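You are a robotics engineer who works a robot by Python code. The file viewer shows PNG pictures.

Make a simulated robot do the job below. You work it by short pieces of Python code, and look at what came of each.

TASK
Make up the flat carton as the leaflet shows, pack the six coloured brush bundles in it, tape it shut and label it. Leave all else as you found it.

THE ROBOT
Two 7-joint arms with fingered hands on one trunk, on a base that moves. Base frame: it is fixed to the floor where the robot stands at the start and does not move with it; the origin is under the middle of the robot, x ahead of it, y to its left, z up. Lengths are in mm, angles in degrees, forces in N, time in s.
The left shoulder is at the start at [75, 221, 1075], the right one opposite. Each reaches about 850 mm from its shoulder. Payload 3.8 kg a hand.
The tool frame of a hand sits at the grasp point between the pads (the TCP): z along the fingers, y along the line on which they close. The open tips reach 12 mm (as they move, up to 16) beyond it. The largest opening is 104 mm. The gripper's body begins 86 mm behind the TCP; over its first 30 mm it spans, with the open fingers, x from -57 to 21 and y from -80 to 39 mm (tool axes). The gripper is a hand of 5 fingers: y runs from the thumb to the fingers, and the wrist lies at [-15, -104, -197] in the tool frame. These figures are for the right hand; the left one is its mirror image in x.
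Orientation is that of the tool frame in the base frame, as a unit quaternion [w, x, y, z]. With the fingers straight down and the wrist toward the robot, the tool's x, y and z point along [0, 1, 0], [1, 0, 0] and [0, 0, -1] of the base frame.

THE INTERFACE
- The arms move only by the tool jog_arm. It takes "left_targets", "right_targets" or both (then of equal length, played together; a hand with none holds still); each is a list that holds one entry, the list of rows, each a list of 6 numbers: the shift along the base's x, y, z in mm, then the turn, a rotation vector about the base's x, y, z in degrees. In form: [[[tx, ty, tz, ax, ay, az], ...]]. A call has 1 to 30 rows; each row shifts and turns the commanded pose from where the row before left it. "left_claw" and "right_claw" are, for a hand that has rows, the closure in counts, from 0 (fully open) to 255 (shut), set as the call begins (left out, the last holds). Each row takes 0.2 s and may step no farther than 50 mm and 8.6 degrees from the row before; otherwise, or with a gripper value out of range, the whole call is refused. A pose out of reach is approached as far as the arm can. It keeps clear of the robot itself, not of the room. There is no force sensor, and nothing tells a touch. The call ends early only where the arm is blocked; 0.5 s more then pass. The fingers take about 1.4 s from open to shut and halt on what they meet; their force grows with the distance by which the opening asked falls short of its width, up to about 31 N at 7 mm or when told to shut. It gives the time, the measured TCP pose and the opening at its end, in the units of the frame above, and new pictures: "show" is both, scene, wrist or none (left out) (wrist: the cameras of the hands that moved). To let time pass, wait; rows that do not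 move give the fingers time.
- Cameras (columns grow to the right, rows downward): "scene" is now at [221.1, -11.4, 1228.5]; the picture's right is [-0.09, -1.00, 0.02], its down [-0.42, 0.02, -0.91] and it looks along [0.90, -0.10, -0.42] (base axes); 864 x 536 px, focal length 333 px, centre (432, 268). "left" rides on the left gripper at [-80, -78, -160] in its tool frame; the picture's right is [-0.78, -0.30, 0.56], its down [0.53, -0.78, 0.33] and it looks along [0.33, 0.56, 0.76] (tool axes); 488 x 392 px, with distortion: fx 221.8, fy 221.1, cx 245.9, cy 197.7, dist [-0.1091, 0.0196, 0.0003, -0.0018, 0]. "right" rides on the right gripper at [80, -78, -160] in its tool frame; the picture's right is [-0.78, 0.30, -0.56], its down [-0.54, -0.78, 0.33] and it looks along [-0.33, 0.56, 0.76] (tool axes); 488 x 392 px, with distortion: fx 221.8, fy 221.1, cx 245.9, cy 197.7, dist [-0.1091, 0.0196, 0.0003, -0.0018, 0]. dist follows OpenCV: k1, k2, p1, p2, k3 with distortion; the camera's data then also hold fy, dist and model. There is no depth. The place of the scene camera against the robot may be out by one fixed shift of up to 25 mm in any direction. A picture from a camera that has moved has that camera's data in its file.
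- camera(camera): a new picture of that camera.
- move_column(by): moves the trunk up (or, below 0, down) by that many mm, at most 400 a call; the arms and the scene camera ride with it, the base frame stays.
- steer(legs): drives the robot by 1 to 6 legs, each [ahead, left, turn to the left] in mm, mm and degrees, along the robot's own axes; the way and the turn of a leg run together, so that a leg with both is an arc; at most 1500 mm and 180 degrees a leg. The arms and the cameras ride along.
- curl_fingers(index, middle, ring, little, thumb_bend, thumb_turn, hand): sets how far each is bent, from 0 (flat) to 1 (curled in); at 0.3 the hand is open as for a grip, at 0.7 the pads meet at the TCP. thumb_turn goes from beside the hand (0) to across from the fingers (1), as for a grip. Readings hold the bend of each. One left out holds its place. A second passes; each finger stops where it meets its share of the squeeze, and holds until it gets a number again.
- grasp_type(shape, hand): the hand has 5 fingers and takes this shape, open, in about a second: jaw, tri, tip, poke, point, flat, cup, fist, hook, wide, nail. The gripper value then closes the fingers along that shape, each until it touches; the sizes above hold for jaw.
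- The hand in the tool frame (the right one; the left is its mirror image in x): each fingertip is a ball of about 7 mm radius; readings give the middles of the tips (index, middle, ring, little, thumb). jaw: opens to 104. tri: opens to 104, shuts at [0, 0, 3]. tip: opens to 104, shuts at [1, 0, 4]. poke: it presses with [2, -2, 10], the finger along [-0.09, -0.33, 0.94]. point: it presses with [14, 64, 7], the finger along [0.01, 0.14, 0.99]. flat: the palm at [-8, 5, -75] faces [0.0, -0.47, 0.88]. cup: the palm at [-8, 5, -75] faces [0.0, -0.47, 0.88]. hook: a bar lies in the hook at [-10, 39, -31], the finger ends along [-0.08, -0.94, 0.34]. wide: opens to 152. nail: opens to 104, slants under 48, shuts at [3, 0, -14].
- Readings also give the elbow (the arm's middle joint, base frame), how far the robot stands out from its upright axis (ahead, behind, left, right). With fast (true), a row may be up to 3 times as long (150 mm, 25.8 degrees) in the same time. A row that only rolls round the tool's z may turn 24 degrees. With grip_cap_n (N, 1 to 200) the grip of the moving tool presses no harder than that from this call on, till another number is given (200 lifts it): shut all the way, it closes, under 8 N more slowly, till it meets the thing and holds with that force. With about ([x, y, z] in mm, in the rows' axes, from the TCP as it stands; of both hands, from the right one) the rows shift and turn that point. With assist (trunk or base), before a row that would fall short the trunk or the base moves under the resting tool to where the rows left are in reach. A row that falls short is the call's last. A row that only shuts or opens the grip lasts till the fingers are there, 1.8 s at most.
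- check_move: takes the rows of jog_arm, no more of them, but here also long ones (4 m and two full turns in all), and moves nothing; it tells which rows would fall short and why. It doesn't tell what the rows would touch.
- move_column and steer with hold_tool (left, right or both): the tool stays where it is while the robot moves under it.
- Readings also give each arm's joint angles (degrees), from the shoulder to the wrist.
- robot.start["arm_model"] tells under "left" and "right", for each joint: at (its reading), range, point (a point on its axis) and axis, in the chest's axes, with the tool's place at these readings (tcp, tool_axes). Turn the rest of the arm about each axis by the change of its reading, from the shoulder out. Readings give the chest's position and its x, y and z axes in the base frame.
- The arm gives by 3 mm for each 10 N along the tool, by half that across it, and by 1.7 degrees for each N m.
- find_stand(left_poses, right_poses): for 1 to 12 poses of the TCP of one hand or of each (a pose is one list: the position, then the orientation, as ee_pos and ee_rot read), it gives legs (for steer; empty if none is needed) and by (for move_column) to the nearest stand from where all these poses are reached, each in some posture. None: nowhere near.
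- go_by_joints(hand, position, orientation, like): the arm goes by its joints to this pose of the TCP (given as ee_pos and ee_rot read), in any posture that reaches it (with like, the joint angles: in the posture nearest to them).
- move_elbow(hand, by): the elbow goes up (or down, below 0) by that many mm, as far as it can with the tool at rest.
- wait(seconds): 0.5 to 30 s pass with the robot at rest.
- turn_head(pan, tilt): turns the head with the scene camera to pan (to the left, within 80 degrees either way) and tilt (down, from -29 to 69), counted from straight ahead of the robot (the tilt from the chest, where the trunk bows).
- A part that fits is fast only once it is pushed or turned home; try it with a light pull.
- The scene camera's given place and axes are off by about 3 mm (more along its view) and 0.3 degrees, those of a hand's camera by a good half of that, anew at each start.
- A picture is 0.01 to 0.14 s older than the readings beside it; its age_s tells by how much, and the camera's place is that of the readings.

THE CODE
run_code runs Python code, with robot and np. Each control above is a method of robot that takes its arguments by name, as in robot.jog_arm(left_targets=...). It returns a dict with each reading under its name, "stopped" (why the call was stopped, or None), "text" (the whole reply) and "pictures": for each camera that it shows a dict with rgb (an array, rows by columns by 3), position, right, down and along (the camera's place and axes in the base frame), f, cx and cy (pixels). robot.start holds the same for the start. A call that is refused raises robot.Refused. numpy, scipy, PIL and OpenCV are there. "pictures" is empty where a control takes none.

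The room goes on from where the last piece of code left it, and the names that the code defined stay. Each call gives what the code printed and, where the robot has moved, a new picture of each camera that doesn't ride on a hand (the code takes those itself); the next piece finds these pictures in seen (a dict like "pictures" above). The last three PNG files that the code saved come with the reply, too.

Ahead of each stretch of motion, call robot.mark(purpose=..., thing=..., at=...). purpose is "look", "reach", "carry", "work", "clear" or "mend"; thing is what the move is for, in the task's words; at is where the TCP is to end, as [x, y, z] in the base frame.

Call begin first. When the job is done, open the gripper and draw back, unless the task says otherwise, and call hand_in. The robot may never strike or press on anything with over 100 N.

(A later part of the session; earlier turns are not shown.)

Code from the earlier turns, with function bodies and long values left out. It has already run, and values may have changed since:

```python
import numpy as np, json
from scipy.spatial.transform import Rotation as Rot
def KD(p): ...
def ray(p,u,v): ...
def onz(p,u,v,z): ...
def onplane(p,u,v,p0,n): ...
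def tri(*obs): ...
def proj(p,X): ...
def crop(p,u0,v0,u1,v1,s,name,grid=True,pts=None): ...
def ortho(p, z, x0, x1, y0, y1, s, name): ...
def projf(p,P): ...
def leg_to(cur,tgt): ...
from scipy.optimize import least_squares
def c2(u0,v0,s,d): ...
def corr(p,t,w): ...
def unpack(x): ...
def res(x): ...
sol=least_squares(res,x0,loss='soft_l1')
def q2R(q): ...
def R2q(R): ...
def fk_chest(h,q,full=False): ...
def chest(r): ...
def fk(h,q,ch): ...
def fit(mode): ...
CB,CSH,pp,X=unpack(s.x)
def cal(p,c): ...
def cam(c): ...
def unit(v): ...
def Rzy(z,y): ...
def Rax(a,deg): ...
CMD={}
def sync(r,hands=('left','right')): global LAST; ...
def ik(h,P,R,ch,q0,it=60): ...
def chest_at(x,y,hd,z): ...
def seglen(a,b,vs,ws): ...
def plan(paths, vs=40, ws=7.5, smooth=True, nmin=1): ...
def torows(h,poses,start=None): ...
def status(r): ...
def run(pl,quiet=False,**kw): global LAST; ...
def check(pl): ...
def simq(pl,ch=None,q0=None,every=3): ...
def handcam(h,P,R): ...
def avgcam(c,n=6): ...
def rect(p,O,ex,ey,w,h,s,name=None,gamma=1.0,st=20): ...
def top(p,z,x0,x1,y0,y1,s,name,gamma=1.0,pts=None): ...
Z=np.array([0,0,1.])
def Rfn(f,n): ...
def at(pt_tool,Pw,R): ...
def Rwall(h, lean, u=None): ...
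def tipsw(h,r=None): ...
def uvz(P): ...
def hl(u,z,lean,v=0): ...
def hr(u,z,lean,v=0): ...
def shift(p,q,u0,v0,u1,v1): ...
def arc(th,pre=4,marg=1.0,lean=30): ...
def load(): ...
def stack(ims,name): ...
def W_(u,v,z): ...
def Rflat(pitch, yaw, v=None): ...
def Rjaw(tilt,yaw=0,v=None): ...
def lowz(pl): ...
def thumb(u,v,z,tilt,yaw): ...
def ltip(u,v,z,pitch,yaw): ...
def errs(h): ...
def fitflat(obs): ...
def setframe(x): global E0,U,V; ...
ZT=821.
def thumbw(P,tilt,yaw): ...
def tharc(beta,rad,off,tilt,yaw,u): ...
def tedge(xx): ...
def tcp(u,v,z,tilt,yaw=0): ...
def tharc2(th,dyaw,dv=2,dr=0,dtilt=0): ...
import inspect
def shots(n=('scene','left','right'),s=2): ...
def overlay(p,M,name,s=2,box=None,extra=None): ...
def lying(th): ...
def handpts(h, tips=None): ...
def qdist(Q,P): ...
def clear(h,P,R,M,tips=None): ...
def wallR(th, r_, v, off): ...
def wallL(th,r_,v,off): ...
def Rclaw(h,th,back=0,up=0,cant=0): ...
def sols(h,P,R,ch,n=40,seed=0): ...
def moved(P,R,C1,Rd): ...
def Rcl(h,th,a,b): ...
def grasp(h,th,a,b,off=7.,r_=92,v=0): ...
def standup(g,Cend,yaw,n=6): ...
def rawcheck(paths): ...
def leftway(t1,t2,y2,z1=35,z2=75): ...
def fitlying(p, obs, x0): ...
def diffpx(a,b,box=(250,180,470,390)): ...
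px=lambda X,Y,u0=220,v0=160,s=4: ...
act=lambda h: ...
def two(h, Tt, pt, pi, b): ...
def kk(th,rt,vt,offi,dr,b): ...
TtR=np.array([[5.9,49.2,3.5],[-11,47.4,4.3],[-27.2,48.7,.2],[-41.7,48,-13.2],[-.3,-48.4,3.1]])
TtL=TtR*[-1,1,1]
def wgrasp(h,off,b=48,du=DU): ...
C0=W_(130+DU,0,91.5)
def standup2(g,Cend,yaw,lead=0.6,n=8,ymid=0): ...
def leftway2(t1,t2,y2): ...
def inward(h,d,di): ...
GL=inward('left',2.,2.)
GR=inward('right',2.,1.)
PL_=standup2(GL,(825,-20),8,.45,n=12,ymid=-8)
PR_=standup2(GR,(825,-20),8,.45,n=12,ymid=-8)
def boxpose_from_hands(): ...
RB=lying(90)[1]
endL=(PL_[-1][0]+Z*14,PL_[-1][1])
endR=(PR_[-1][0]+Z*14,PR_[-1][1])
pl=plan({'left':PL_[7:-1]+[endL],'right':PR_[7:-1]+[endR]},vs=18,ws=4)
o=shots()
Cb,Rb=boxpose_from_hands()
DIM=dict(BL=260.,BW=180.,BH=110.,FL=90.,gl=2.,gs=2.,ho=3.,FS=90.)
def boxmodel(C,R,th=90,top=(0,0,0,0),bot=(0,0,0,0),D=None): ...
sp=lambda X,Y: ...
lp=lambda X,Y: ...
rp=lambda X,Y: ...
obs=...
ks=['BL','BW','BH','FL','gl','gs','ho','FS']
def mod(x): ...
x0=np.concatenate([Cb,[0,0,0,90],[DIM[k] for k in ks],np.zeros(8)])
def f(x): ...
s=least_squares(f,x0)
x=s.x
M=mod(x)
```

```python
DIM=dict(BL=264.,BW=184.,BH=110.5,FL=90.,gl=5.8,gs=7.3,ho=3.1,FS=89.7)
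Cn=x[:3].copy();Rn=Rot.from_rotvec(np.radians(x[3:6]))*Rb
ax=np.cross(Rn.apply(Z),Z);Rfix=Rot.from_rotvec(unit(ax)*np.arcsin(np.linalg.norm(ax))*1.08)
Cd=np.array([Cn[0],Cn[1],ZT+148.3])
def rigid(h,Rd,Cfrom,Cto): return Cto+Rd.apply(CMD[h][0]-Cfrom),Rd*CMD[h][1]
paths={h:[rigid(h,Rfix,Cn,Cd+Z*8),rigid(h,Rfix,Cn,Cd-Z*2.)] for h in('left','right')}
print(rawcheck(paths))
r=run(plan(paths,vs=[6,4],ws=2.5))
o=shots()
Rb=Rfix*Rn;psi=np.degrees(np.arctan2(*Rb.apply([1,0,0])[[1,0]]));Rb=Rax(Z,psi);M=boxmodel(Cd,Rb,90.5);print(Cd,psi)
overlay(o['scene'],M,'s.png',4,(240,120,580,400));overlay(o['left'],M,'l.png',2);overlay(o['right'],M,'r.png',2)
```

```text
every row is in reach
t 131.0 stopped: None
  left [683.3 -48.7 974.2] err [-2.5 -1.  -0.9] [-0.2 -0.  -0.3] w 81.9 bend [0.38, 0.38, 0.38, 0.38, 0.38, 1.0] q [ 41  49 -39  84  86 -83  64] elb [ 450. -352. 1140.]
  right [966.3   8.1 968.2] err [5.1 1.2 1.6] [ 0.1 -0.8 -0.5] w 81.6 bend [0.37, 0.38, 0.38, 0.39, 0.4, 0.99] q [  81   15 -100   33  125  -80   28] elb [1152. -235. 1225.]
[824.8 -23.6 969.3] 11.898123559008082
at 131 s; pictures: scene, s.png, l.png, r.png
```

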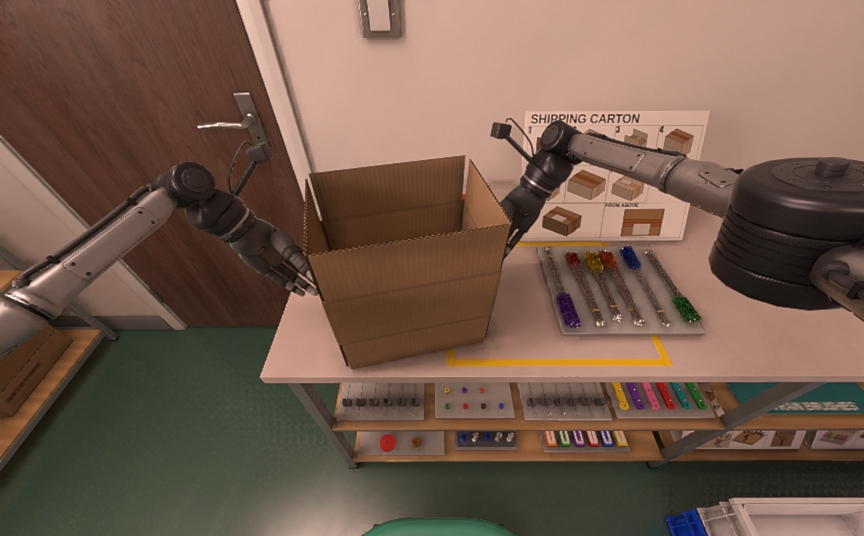

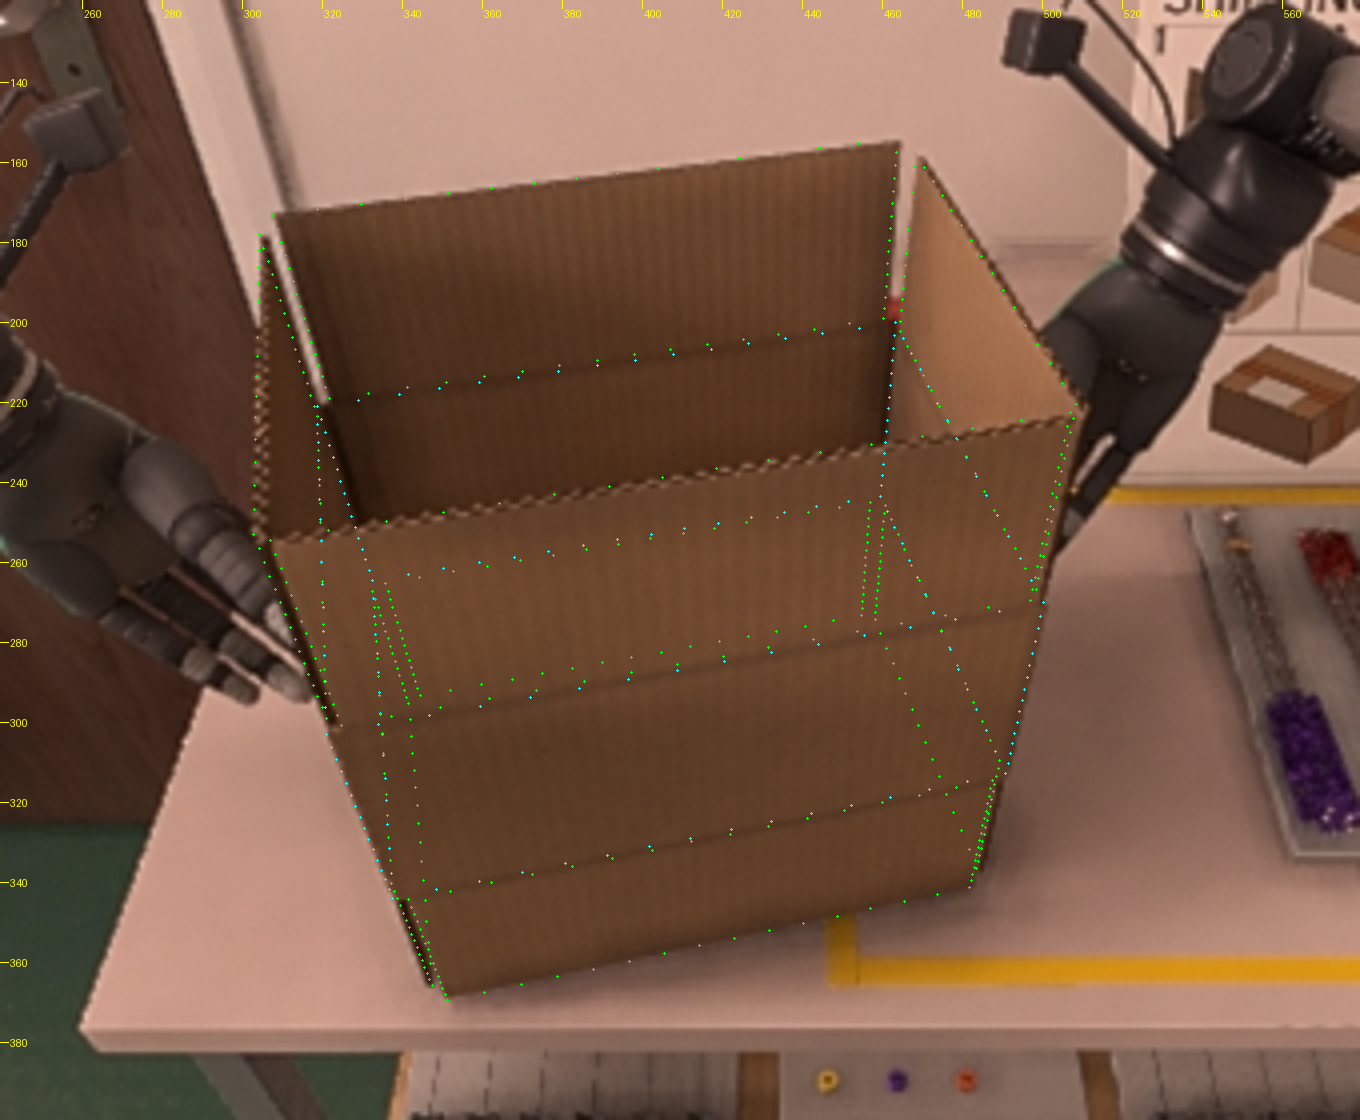

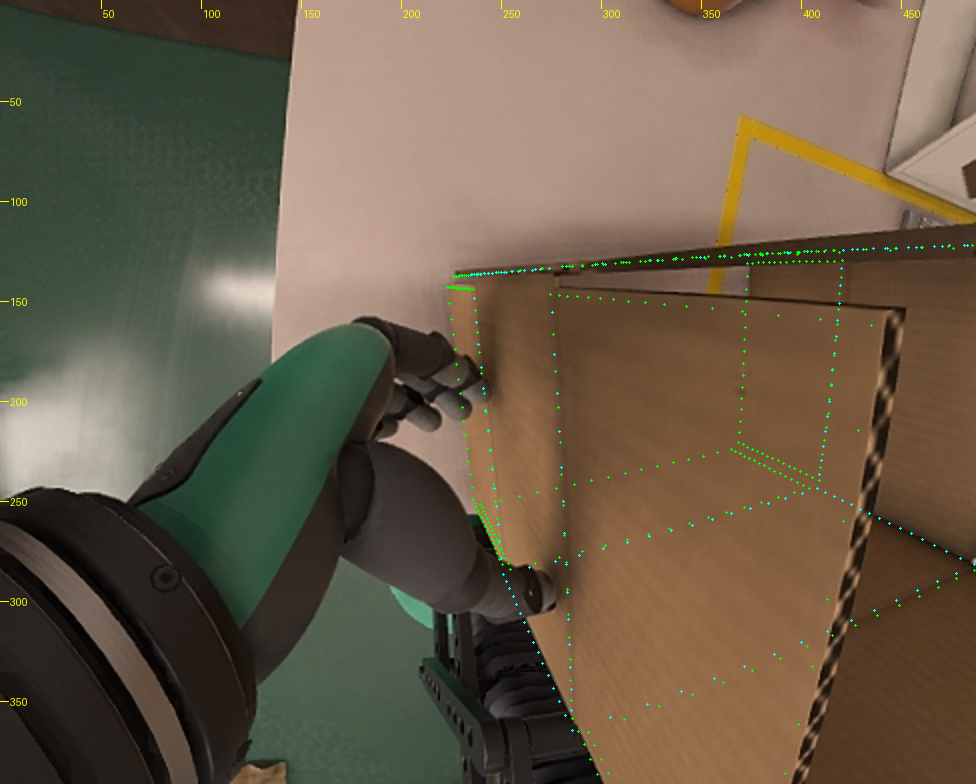

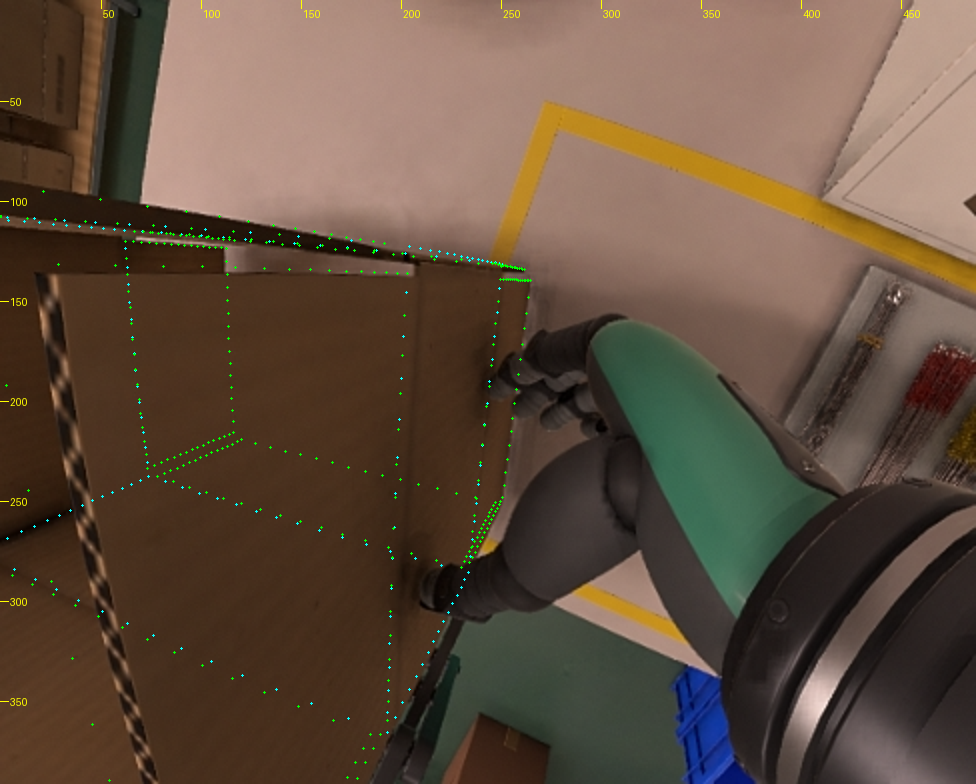

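```python
CB=Cd.copy();PSI=psi
def setbox(c,psi_):
    global CB,PSI,BX,BY,RBX,ZH
    CB=np.array(c,float);PSI=psi_;RBX=Rax(Z,psi_);BX=RBX.apply([1,0,0]);BY=RBX.apply([0,1,0]);ZH=CB[2]+DIM['BH']/2
def B(x,y,z): return np.array([CB[0],CB[1],ZH])+x*BX+y*BY+z*Z
def inB(P): P=np.atleast_2d(P)-[CB[0],CB[1],ZH];return np.stack([P@BX,P@BY,P[:,2]],1)
def Bv(x,y,z): return x*BX+y*BY+z*Z
setbox(Cd,psi)
SG={'right':1,'left':-1};TT_={'right':TtR,'left':TtL}
def pose2(Tt,pt,d,zh):
    d=unit(d);R=Rzy(unit(zh-d*(zh@d)),d);dd=unit(R.apply(Tt[0]-Tt[4]));ax=np.cross(dd,d)
    return at(Tt[4],pt,Rot.from_rotvec(unit(ax)*np.arcsin(np.linalg.norm(ax)))*R)
def flapang(h,P,R,tips=None):
    c,rad,nm=handpts(h,tips);w=inB(R.apply(c)+P);xi=DIM['BL']/2-SG[h]*w[:,0];z=w[:,2];r_=np.hypot(xi,z)
    ok=(r_<90+rad*.3)&(r_>rad+8)&(abs(w[:,1])<90)&((z>0)|(xi>0))
    if not ok.any(): return 0,'',0
    a=np.degrees(np.arctan2(xi,z)+np.arcsin(np.clip((rad+1.5)/r_,0,1)));a=np.where(ok,a,-99);j=a.argmax();return round(max(a[j],0)),nm[j],round(r_[j])
for h in SG: print(h,inB(tipsw(h))[[0,4]],'cmd',inB(CMD[h][1].apply(TT_[h])+CMD[h][0])[[0,4]],RBX.inv().apply(CMD[h][1].apply(Z)))
def foldpath(h):
    s=SG[h];Tt=TT_[h];t=CMD[h][1].apply(Tt[4])+CMD[h][0]-Z*2.5;v=lambda i,f,u:Bv(-s*i,f,u)
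    K=[(CMD[h][0]-Z*2.5,CMD[h][1])]
    for d,zh in[((-8,86,-45),(.65,-.35,-.68)),((-10,98,0),(.68,0,-.73)),((-10,80,56),(.72,.4,-.57)),((-6,56,80),(.8,.48,-.35)),((20,44,85),(.78,.38,-.5)),((48,38,76),(.62,.3,-.72))]:
        K.append(pose2(Tt,t,v(*d),v(*zh)))
    return K
FP={h:foldpath(h) for h in SG}
pl=plan(FP,vs=[2,18,18,18,18,14,14],ws=6.5)
def report(pl,every=1,keys=('t0','t2')):
    for i in range(0,len(pl[next(iter(pl))]),every):
        out=[]
        for h in pl:
            P,R=pl[h][i];fa=flapang(h,P,R,TT_[h]);M=boxmodel(CB,RBX)
            cl=clear(h,P,R,{k:M[k] for k in keys},TT_[h]);m=min((v[0],k,v[1]) for k,v in cl.items() if k!='bench')
            out.append('%s ix%s th%s %s %s'%(h[0],inB(R.apply(TT_[h][0])+P)[0].round(),inB(R.apply(TT_[h][4])+P)[0].round(),fa,m))
        if len(pl)==2:
            a,ra,_=handpts('left',TT_['left']);b,rb,_=handpts('right',TT_['right']);a=pl['left'][i][1].apply(a)+pl['left'][i][0];b=pl['right'][i][1].apply(b)+pl['right'][i][0]
            out.append(str(round((np.linalg.norm(a[:,None]-b[None],axis=2)-ra[:,None]-rb[None]).min())))
        print(i,' | '.join(out))
report(pl,2);check(pl);simq(pl,every=4)
```

```text
right [[139.7  33.3 -94.3]
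 [141.8 -31.7 -18.9]] cmd [[133.9  33.4 -95.8]
 [137.2 -30.4 -21.8]] [-0.6 -0.6 -0.5]
left [[-141.    34.7  -90. ]
 [-140.8  -28.7  -15. ]] cmd [[-136.9   36.9  -87.4]
 [-136.5  -26.9  -13.3]] [ 0.7 -0.6 -0.5]
0 r ix[134.  33. -98.] th[137. -30. -24.] (0, 'th', 54) (23, 'cam', 't2') | l ix[-137.   37.  -90.] th[-137.  -27.  -16.] (0, 'th', 38) (28, 'cam', 't2') | 257
2 r ix[139.  44. -87.] th[137. -32. -26.] (0, 'th', 57) (40, 'cam', 't2') | l ix[-140.   48.  -79.] th[-136.  -28.  -17.] (0, 'th', 39) (44, 'cam', 't2') | 259
4 r ix[145.  56. -68.] th[137. -31. -24.] (0, 'th', 62) (51, 'f0', 't2') | l ix[-145.   60.  -60.] th[-137.  -27.  -16.] (0, 'th', 42) (46, 'f0', 't2') | 260
6 r ix[146.  63. -49.] th[138. -31. -24.] (0, 'th', 64) (44, 'f0', 't2') | l ix[-146.   67.  -40.] th[-137.  -27.  -16.] (0, 'th', 43) (37, 'f0', 't2') | 261
8 r ix[147.  67. -28.] th[137. -30. -24.] (0, 'th', 65) (34, 'f0', 't2') | l ix[-146.   70.  -19.] th[-137.  -27.  -16.] (0, 'th', 42) (29, 'f0', 't2') | 260
10 r ix[147.  65.  -7.] th[137. -31. -24.] (0, 'th', 64) (27, 'f0', 't2') | l ix[-146.   69.    2.] th[-137.  -27.  -16.] (0, 'th', 68) (22, 'f0', 't2') | 260
12 r ix[147.  58.  14.] th[138. -31. -24.] (0, 'f0', 20) (31, 'f0', 't2') | l ix[-146.   62.   22.] th[-137.  -28.  -16.] (0, 'f0', 26) (28, 'f0', 't2') | 261
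14 r ix[147.  49.  32.] th[137. -30. -24.] (0, 'f0', 35) (36, 'th', 't0') | l ix[-146.   52.   40.] th[-137.  -27.  -16.] (0, 'f0', 43) (36, 'f0', 't2') | 260
16 r ix[145.  36.  47.] th[138. -31. -24.] (0, 'f0', 49) (38, 'th', 't0') | l ix[-145.   39.   56.] th[-137.  -28.  -15.] (0, 'f0', 57) (39, 'th', 't0') | 261
18 r ix[139.  23.  57.] th[139. -31. -24.] (1, 'f0', 58) (43, 'th', 't0') | l ix[-138.   27.   66.] th[-138.  -27.  -16.] (2, 'f0', 66) (43, 'th', 't0') | 262
20 r ix[119.  14.  61.] th[137. -31. -24.] (20, 'f0', 62) (45, 'th', 't0') | l ix[-118.   18.   69.] th[-137.  -27.  -16.] (18, 'f0', 71) (45, 'f2', 't2') | 223
22 r ix[99. 10. 56.] th[137. -31. -24.] (38, 'f0', 65) (44, 'f3', 't2') | l ix[-98.  13.  65.] th[-137.  -27.  -16.] (34, 'f0', 73) (41, 'f3', 't2') | 183
24 rows; every row is in reach
left fingertips at the last pose, as now bent (base frame): [[736.0, -31.0, 1084.0], [725.0, -21.0, 1081.0], [711.0, -10.0, 1083.0], [691.0, -7.0, 1090.0], [695.0, -77.0, 1009.0]]
right fingertips at the last pose, as now bent (base frame): [[912.0, 1.0, 1079.0], [919.0, 16.0, 1075.0], [927.0, 31.0, 1076.0], [945.0, 41.0, 1083.0], [969.0, -27.0, 1002.0]]
right 0 [ 81  14 -99  32 125 -80  27] 0.0 elb [1146. -233. 1222.]
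right 4 [  86   36 -101   72  112  -49   41] 0.0 elb [1252. -269. 1250.]
right 8 [  85   49 -104   92   94  -21   48] 0.0 elb [1303. -309. 1250.]
right 12 [ 56  55 -76 100  53  -5  62] 0.0 elb [1325. -365. 1177.]
right 16 [ 41  53 -66  94  41  23  55] 0.0 elb [1317. -387. 1137.]
right 20 [ 51  50 -76  84  23  41  61] 0.0 elb [1308. -359. 1151.]
right 23 [ 64  51 -86  87   8  36  68] 0.0 elb [1312. -338. 1190.]
left 0 [ 41  49 -39  84  86 -83  64] 0.0 elb [ 451. -352. 1137.]
left 4 [ 32  59 -36 104  72 -65  71] 0.0 elb [ 416. -394. 1153.]
left 8 [ 16  69 -30 119  46 -40  85] 0.0 elb [ 390. -443. 1173.]
left 12 [-11  58 -10 125   6 -25  94] 0.0 elb [ 410. -505. 1122.]
left 16 [-20  35   0 119 -14   4  84] 0.0 elb [ 485. -561. 1050.]
left 20 [-15  41  -2 113 -19  22  80] 0.0 elb [ 462. -536. 1063.]
left 23 [ -7  61 -12 116 -24  15  86] 0.0 elb [ 404. -492. 1131.]
at 131 s; pictures: scene
```

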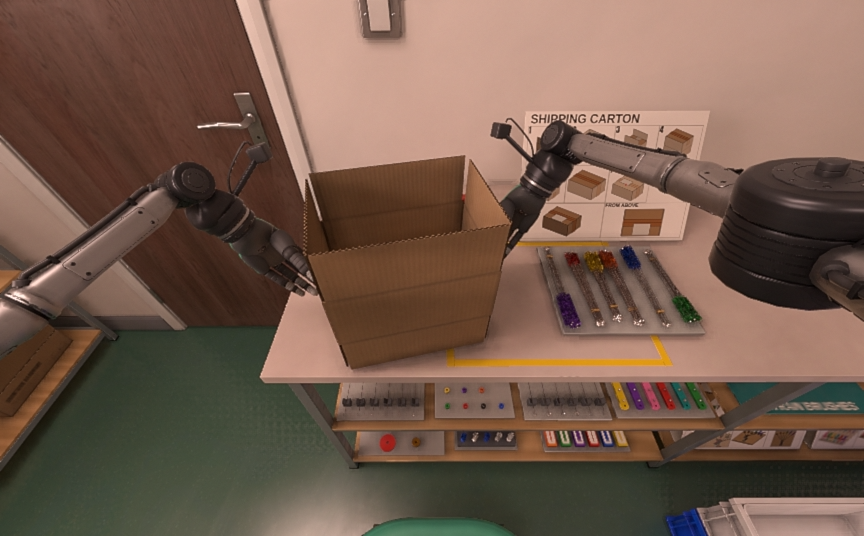

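```python
robot.mark(purpose='work',thing='carton short flaps',at=[float(v) for v in FP['right'][-1][0]])
r=run({h:pl[h][:14] for h in pl})
for h in SG: print(h,inB(tipsw(h))[[0,4]])
o=shots()
M=boxmodel(CB,RBX,90.5)
overlay(o['scene'],M,'s.png',4,(240,120,580,400));overlay(o['left'],M,'l.png',2);overlay(o['right'],M,'r.png',2)
```

```text
t 134.3 stopped: None
  left [ 676.7  -42.  1033.5] err [-2.6 -2.   1.1] [-0.3  1.  -0.8] w 83.1 bend [0.38, 0.38, 0.38, 0.38, 0.38, 0.98] q [-14  58  -9 125  -9 -20 105] elb [ 406. -515. 1123.]
  right [ 971.6   15.5 1027.8] err [ 5.5 -1.3  3.9] [ 0.2 -0.7  0.4] w 84.0 bend [0.38, 0.38, 0.38, 0.39, 0.38, 0.99] q [ 50  56 -71 100  44   0  64] elb [1326. -377. 1165.]
right [[151.6  51.6  27. ]
 [143.3 -34.5 -22. ]]
left [[-148.    56.3   31.9]
 [-140.   -29.1  -15.1]]
Traceback (most recent call last):
  File "code96", line 5, in <module>
    o=shots()
  File "code67", line 10, in shots
    p=cam(c);o[c]=p
  File "code13", line 11, in cam
    def cam(c): return cal(robot.camera(camera=c)['pictures'][c],c)
                       ~~~^^^^^^^^^^^^^^^^^^^^^^^^^^^^^^^^^^^^^^^^^
  File "code13", line 7, in cal
    k=c[0].upper();q=corr(p,CB[k][:3],CB[k][3:])
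                            ~~^^^
IndexError: only integers, slices (`:`), ellipsis (`...`), numpy.newaxis (`None`) and integer or boolean arrays are valid indices
at 134 s; pictures: scene
```

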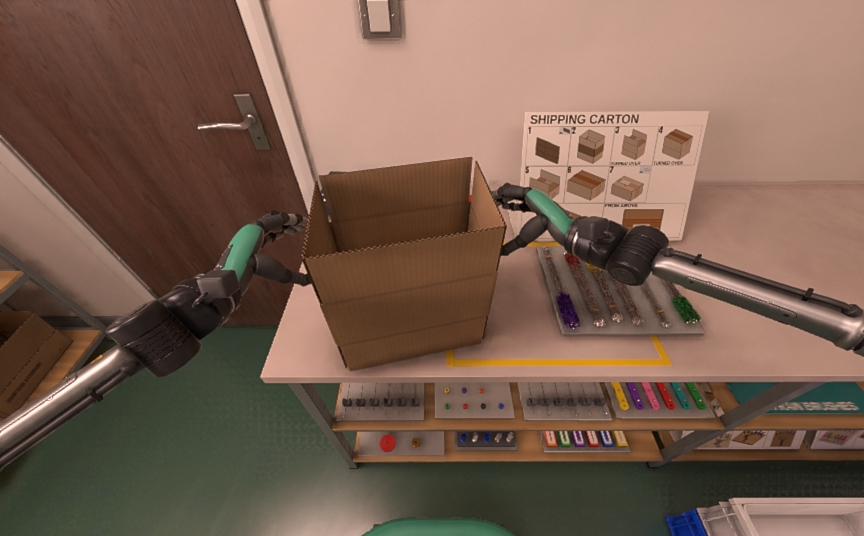

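```python
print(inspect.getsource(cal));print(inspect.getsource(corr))
BC=CB.copy()
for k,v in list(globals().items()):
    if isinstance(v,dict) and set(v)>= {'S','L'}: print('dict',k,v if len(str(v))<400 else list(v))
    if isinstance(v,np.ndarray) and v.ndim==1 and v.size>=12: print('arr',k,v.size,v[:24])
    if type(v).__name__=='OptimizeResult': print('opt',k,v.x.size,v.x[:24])
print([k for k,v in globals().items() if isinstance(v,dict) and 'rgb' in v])
print({k:v for k,v in o['scene'].items() if k!='rgb'})
print({k:v for k,v in seen['scene'].items() if k!='rgb'})
```

```text
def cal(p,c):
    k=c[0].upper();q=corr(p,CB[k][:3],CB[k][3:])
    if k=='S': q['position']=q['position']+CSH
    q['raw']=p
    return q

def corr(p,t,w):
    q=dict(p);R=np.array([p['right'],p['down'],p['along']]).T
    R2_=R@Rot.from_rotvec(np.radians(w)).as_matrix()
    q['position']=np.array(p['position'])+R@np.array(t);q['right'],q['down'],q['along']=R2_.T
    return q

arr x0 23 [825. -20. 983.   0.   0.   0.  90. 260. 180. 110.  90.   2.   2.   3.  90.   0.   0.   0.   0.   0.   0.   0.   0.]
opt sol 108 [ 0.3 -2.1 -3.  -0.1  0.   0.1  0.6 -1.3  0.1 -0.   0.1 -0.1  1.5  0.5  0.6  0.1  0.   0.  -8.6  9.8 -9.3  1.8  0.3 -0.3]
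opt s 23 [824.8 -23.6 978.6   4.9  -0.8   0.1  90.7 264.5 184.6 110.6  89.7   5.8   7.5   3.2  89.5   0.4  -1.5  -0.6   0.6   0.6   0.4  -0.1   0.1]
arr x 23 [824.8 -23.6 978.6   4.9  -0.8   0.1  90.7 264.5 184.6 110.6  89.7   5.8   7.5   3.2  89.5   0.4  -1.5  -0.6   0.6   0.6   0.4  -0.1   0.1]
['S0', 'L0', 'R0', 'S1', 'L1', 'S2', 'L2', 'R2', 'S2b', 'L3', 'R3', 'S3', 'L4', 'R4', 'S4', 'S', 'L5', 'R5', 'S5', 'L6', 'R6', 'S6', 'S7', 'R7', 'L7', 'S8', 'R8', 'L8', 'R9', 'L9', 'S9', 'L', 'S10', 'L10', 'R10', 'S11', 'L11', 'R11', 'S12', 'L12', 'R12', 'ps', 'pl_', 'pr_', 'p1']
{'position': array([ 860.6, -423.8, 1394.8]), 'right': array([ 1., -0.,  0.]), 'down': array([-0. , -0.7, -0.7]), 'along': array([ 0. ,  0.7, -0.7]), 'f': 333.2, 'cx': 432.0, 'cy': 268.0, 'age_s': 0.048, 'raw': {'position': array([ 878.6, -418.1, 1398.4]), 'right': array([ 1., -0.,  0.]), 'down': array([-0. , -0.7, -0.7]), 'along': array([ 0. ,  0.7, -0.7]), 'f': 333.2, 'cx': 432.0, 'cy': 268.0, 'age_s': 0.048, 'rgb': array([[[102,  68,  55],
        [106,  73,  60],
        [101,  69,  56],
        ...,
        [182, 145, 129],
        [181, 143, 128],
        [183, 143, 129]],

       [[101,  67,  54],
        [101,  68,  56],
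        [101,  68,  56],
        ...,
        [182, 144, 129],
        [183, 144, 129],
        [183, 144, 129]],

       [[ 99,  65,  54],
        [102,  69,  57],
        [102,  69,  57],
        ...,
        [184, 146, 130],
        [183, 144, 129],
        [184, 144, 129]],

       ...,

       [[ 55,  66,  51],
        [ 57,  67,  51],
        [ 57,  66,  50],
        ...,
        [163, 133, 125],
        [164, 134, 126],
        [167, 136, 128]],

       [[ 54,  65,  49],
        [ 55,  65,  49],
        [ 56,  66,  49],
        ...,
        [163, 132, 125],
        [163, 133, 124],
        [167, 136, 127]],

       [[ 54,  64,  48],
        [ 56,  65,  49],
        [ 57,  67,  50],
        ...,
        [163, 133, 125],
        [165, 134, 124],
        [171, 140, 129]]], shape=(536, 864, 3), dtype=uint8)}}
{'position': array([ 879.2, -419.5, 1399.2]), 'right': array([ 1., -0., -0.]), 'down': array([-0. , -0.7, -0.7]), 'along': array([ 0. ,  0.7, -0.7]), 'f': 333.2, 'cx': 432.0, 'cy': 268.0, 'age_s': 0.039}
at 134 s; pictures: none, as the robot has not moved
```

```python
CALIB={}
for c in('scene','left','right'):
    q=o[c];p=q['raw'];k=c[0].upper();Rr=np.array([p['right'],p['down'],p['along']]).T;Rq=np.array([q['right'],q['down'],q['along']]).T
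    CALIB[k]=np.concatenate([Rr.T@(q['position']-p['position']-(CSH if k=='S' else 0)),np.degrees(Rot.from_matrix(Rr.T@Rq).as_rotvec())])
print(CALIB,CSH,sol.x[:18])
CB=CALIB
def setbox(c,psi_):
    global BC,PSI,BX,BY,RBX,ZH
    BC=np.array(c,float);PSI=psi_;RBX=Rax(Z,psi_);BX=RBX.apply([1,0,0]);BY=RBX.apply([0,1,0]);ZH=BC[2]+DIM['BH']/2
def B(x,y,z): return np.array([BC[0],BC[1],ZH])+x*BX+y*BY+z*Z
def inB(P): P=np.atleast_2d(P)-[BC[0],BC[1],ZH];return np.stack([P@BX,P@BY,P[:,2]],1)
def report(pl,every=1,keys=('t0','t2'),M=None):
    n=len(pl[next(iter(pl))]);M=M or boxmodel(BC,RBX)
    for i in sorted(set(list(range(0,n,every))+[n-1])):
        out=[]
        for h in pl:
            P,R=pl[h][i];fa=flapang(h,P,R,TT_[h])
            cl=clear(h,P,R,{k:M[k] for k in keys},TT_[h]);m=min((v[0],k,v[1]) for k,v in cl.items() if k!='bench')
            out.append('%s ix%s th%s %s %s'%(h[0],inB(R.apply(TT_[h][0])+P)[0].round(),inB(R.apply(TT_[h][4])+P)[0].round(),fa,m))
        if len(pl)==2: out.append(str(handgap(pl['left'][i],pl['right'][i])))
        print(i,' | '.join(out))
def handgap(pL,pR):
    a,ra,na=handpts('left',TT_['left']);b,rb,nb=handpts('right',TT_['right']);a=pL[1].apply(a)+pL[0];b=pR[1].apply(b)+pR[0]
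    D=np.linalg.norm(a[:,None]-b[None],axis=2)-ra[:,None]-rb[None];j=np.unravel_index(D.argmin(),D.shape);return round(D.min()),na[j[0]],nb[j[1]]
setbox(Cd,psi)
# names used by my helpers that are no longer functions or have changed type
import builtins,dis
for n,fn in list(globals().items()):
    if inspect.isfunction(fn) and n in('cam','avgcam','ray','onz','onplane','tri','proj','projf','crop','top','rect','stack','c2','plan','run','check','torows','seglen','fk','fk_chest','ik','handcam','chest_at','leg_to','Rfn','Rzy','Rax','status'):
        g=[i.argval for i in dis.get_instructions(fn) if i.opname=='LOAD_GLOBAL' and not hasattr(builtins,i.argval)]
        print(n,{a:type(globals().get(a)).__name__ for a in set(g) if type(globals().get(a)).__name__ not in('module','function','type')})
o=shots()
M=boxmodel(BC,RBX,90.5)
overlay(o['scene'],M,'s.png',4,(240,120,580,400));overlay(o['left'],M,'l.png',2);overlay(o['right'],M,'r.png',2)
```

```text
{'S': array([-3.4,  0.7,  0. , -0.3,  0.1,  0.1]), 'L': array([ 0.5, -0.6, -0.1,  0. ,  0.1, -0.1]), 'R': array([ 0.8,  0.7,  0.4,  0.2, -0. ,  0. ])} [-14.6  -5.3  -3.1] [ 0.3 -2.1 -3.  -0.1  0.   0.1  0.6 -1.3  0.1 -0.   0.1 -0.1  1.5  0.5  0.6  0.1  0.   0. ]
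cam {'robot': 'Robot'}
ray {}
onz {}
onplane {}
tri {}
proj {}
crop {}
projf {}
leg_to {}
c2 {}
fk_chest {'AM': 'dict'}
fk {}
Rzy {}
Rax {}
ik {'AM': 'dict'}
chest_at {}
seglen {}
plan {'CMD': 'dict'}
torows {'CMD': 'dict'}
status {'CMD': 'dict'}
run {'CMD': 'dict', 'robot': 'Robot'}
check {'robot': 'Robot'}
handcam {'R2': 'dict', 'L2': 'dict'}
avgcam {}
rect {}
top {}
Rfn {'NT': 'ndarray', 'FT': 'ndarray'}
stack {}
at 134 s; pictures: s.png, l.png, r.png
```

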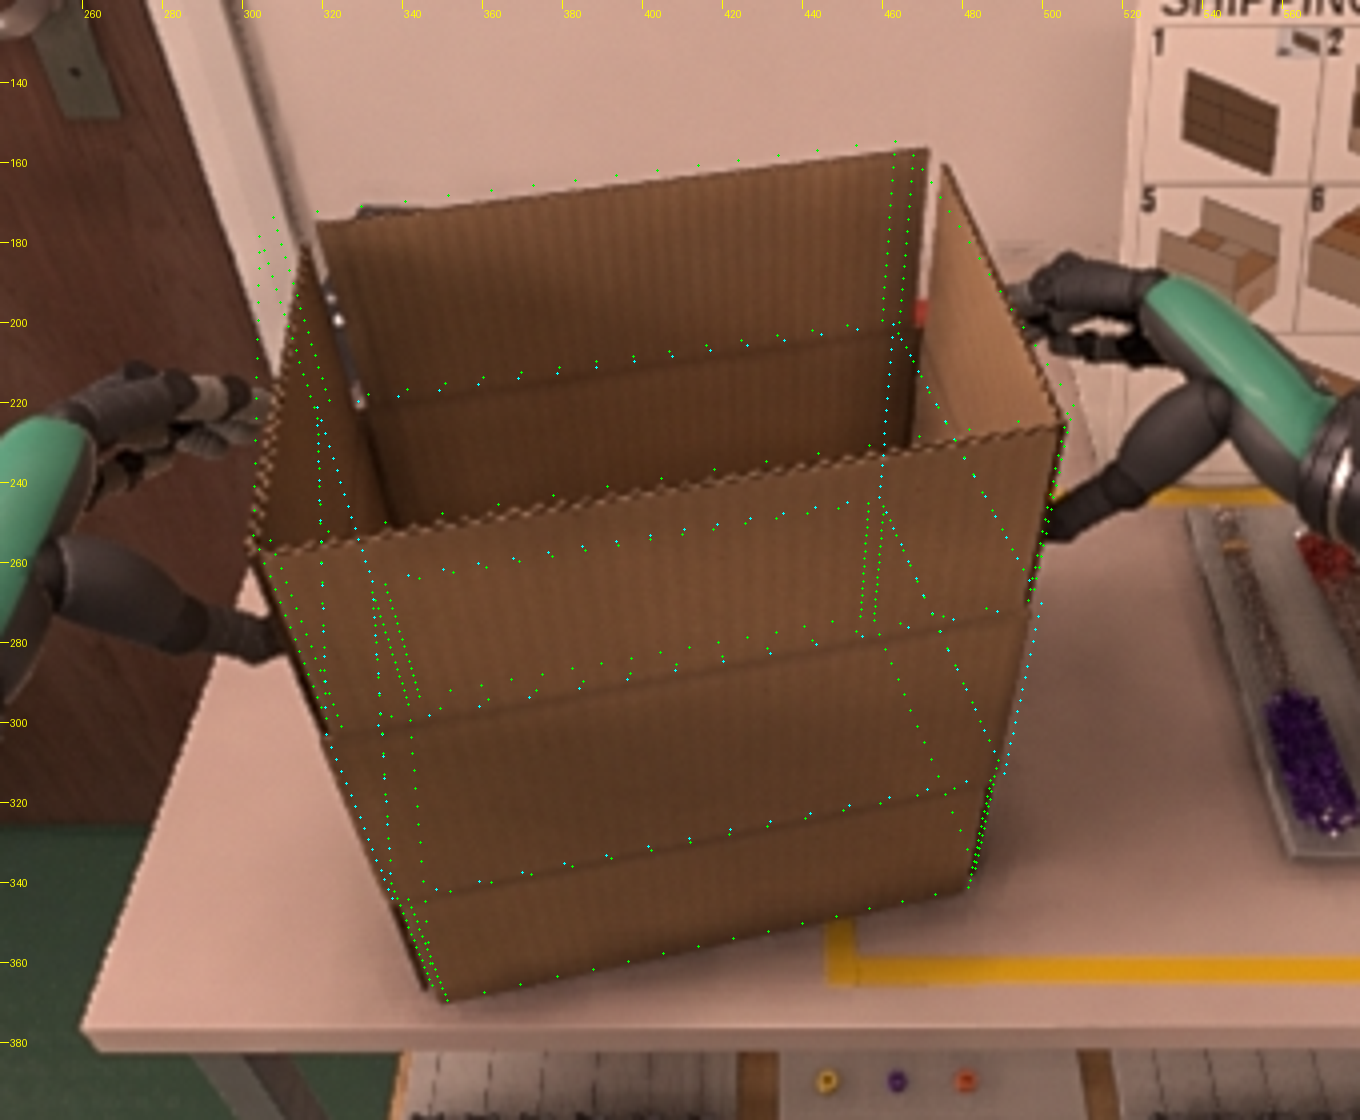

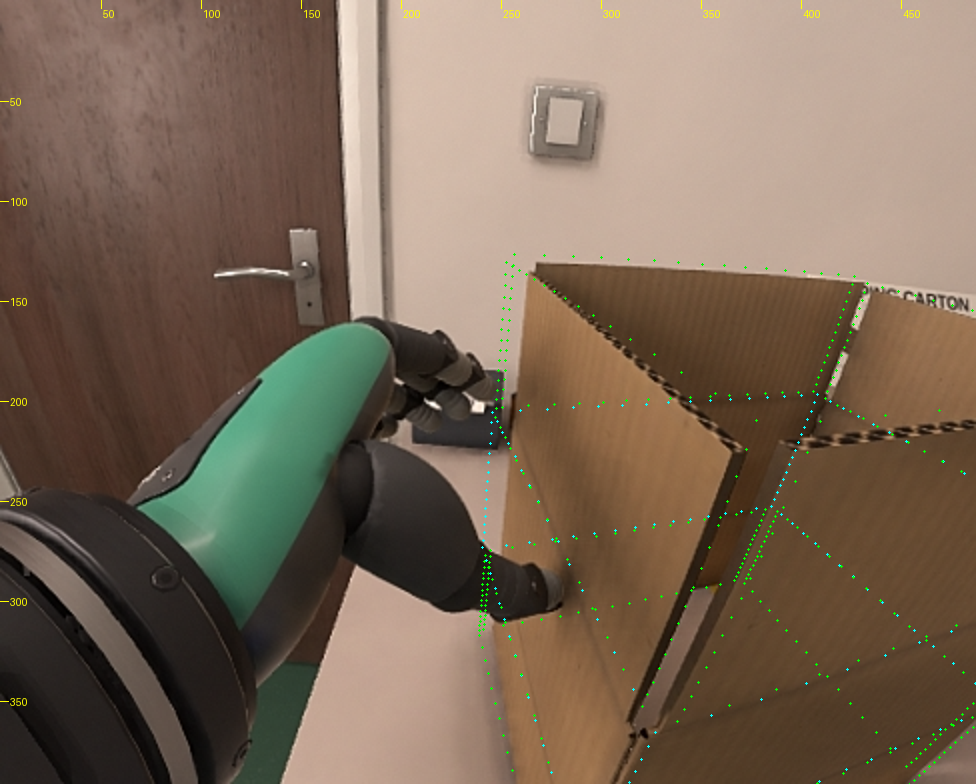

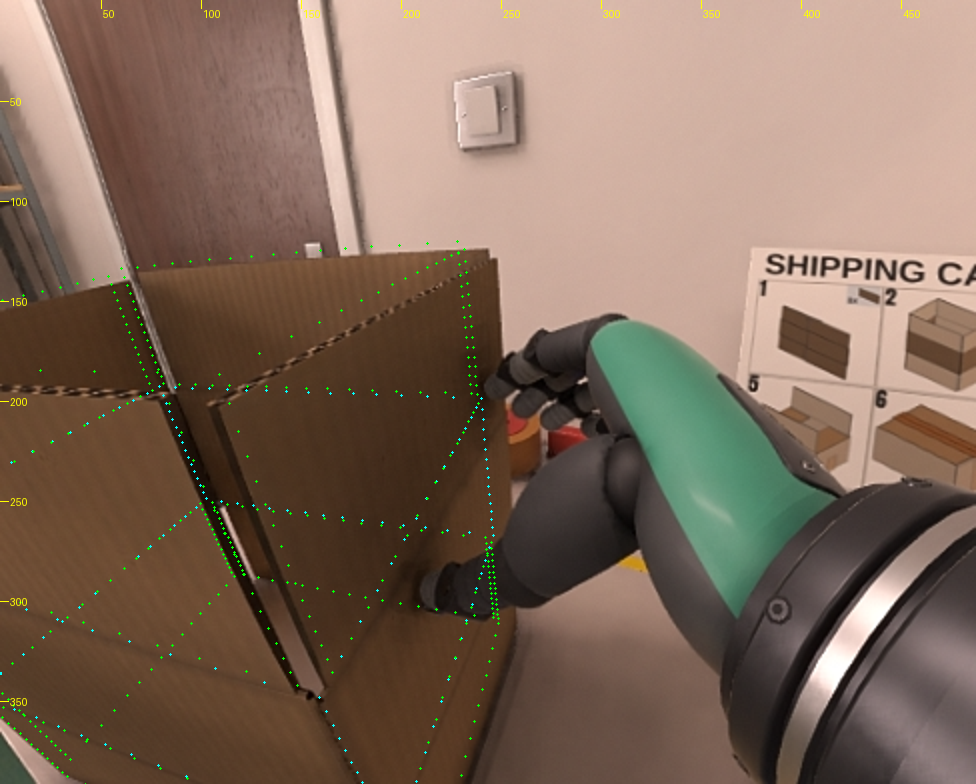

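```python
def foldpath2(h):
    s=SG[h];Tt=TT_[h];t=CMD[h][1].apply(Tt[4])+CMD[h][0];v=lambda i,f,u:Bv(-s*i,f,u)
    KK={'right':[((-2,70,68),(.78,.42,-.48)),((22,60,74),(.74,.33,-.58)),((46,52,69),(.6,.25,-.76)),((60,50,59),(.5,.2,-.84))],
        'left':[((-8,58,78),(.78,.46,-.4)),((20,38,87),(.78,.38,-.5)),((50,28,79),(.62,.3,-.72)),((68,25,66),(.5,.22,-.84))]}[h]
    return [pose2(Tt,t,v(*d),v(*zh)) for d,zh in KK]
FP={h:foldpath2(h) for h in SG}
pl=plan(FP,vs=14,ws=5.5);report(pl,2);check(pl)
```

```text
0 r ix[146.  51.  28.] th[138. -31. -24.] (0, 'f0', 31) (37, 'f0', 't2') | l ix[-146.   52.   39.] th[-137.  -28.  -15.] (0, 'f0', 42) (36, 'f0', 't2') | (262, 'th', 'th')
2 r ix[143.  45.  37.] th[138. -31. -24.] (0, 'f0', 39) (38, 'th', 't0') | l ix[-146.   41.   53.] th[-138.  -29.  -15.] (0, 'f0', 55) (38, 'th', 't0') | (262, 'th', 'th')
4 r ix[139.  39.  44.] th[138. -31. -24.] (2, 'f0', 45) (40, 'th', 't0') | l ix[-144.   30.   63.] th[-137.  -28.  -16.] (0, 'f0', 64) (40, 'th', 't0') | (261, 'th', 'th')
6 r ix[127.  34.  48.] th[138. -32. -24.] (16, 'f0', 48) (39, 'f2', 't2') | l ix[-131.   20.   69.] th[-138.  -28.  -15.] (8, 'f0', 69) (44, 'th', 't0') | (245, 'f0', 'f0')
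8 r ix[115.  29.  50.] th[138. -31. -24.] (29, 'f0', 53) (36, 'f2', 't2') | l ix[-115.   10.   72.] th[-137.  -28.  -16.] (20, 'f0', 74) (46, 'th', 't0') | (218, 'f0', 'f0')
10 r ix[101.  24.  48.] th[138. -31. -24.] (42, 'f0', 57) (35, 'f3', 't2') | l ix[-98.   5.  68.] th[-137.  -28.  -16.] (33, 'f0', 76) (47, 'f3', 't2') | (188, 'f0', 'f0')
12 r ix[89. 20. 43.] th[137. -31. -24.] (53, 'f0', 61) (33, 'f3', 't2') | l ix[-83.  -0.  61.] th[-137.  -28.  -15.] (45, 'f0', 79) (43, 'f0', 't0') | (159, 'f0', 'f0')
14 r ix[78. 19. 35.] th[137. -31. -24.] (65, 'f0', 65) (32, 'f3', 't2') | l ix[-69.  -3.  50.] th[-137.  -27.  -16.] (58, 'f0', 81) (41, 'palm', 't0') | (135, 'f0', 'f0')
15 rows; every row is in reach
left fingertips at the last pose, as now bent (base frame): [[759.0, -42.0, 1074.0], [749.0, -28.0, 1074.0], [737.0, -15.0, 1077.0], [720.0, -9.0, 1088.0], [697.0, -81.0, 1009.0]]
right fingertips at the last pose, as now bent (base frame): [[899.0, 10.0, 1062.0], [907.0, 25.0, 1058.0], [915.0, 39.0, 1059.0], [931.0, 50.0, 1068.0], [970.0, -27.0, 1002.0]]
at 134 s; pictures: scene
```

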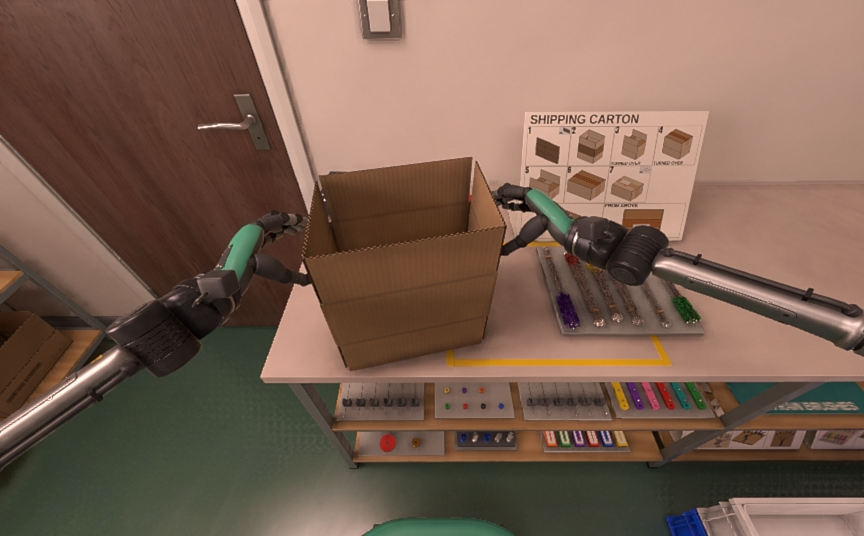

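```python
r=run(pl)
for h in SG: print(h,inB(tipsw(h)).round().tolist())
o=shots()
M=boxmodel(BC,RBX,90,top=(0,63,0,58))
overlay(o['scene'],M,'s.png',4,(240,120,580,400));overlay(o['left'],M,'l.png',2);overlay(o['right'],M,'r.png',2)
```

```text
t 137.9 stopped: None
  left [ 723.4  -58.9 1045.5] err [-0.3 -0.2  1.6] [-0.2  0.3  0.3] w 82.3 bend [0.38, 0.38, 0.38, 0.38, 0.38, 0.98] q [  6  66 -21 114 -48  23 107] elb [ 395. -462. 1156.]
  right [ 940.    -5.2 1037. ] err [5.3 0.3 5.3] [ 0.1  0.  -0.3] w 85.1 bend [0.38, 0.38, 0.38, 0.39, 0.36, 0.99] q [  83   50 -104   90    0   27   85] elb [1309. -318. 1243.]
right [[82.0, 18.0, 40.0], [94.0, 31.0, 36.0], [105.0, 43.0, 37.0], [122.0, 51.0, 46.0], [144.0, -32.0, -21.0]]
left [[-68.0, -2.0, 52.0], [-76.0, 13.0, 51.0], [-85.0, 28.0, 54.0], [-100.0, 38.0, 65.0], [-138.0, -29.0, -14.0]]
at 138 s; pictures: scene, s.png, l.png, r.png
```

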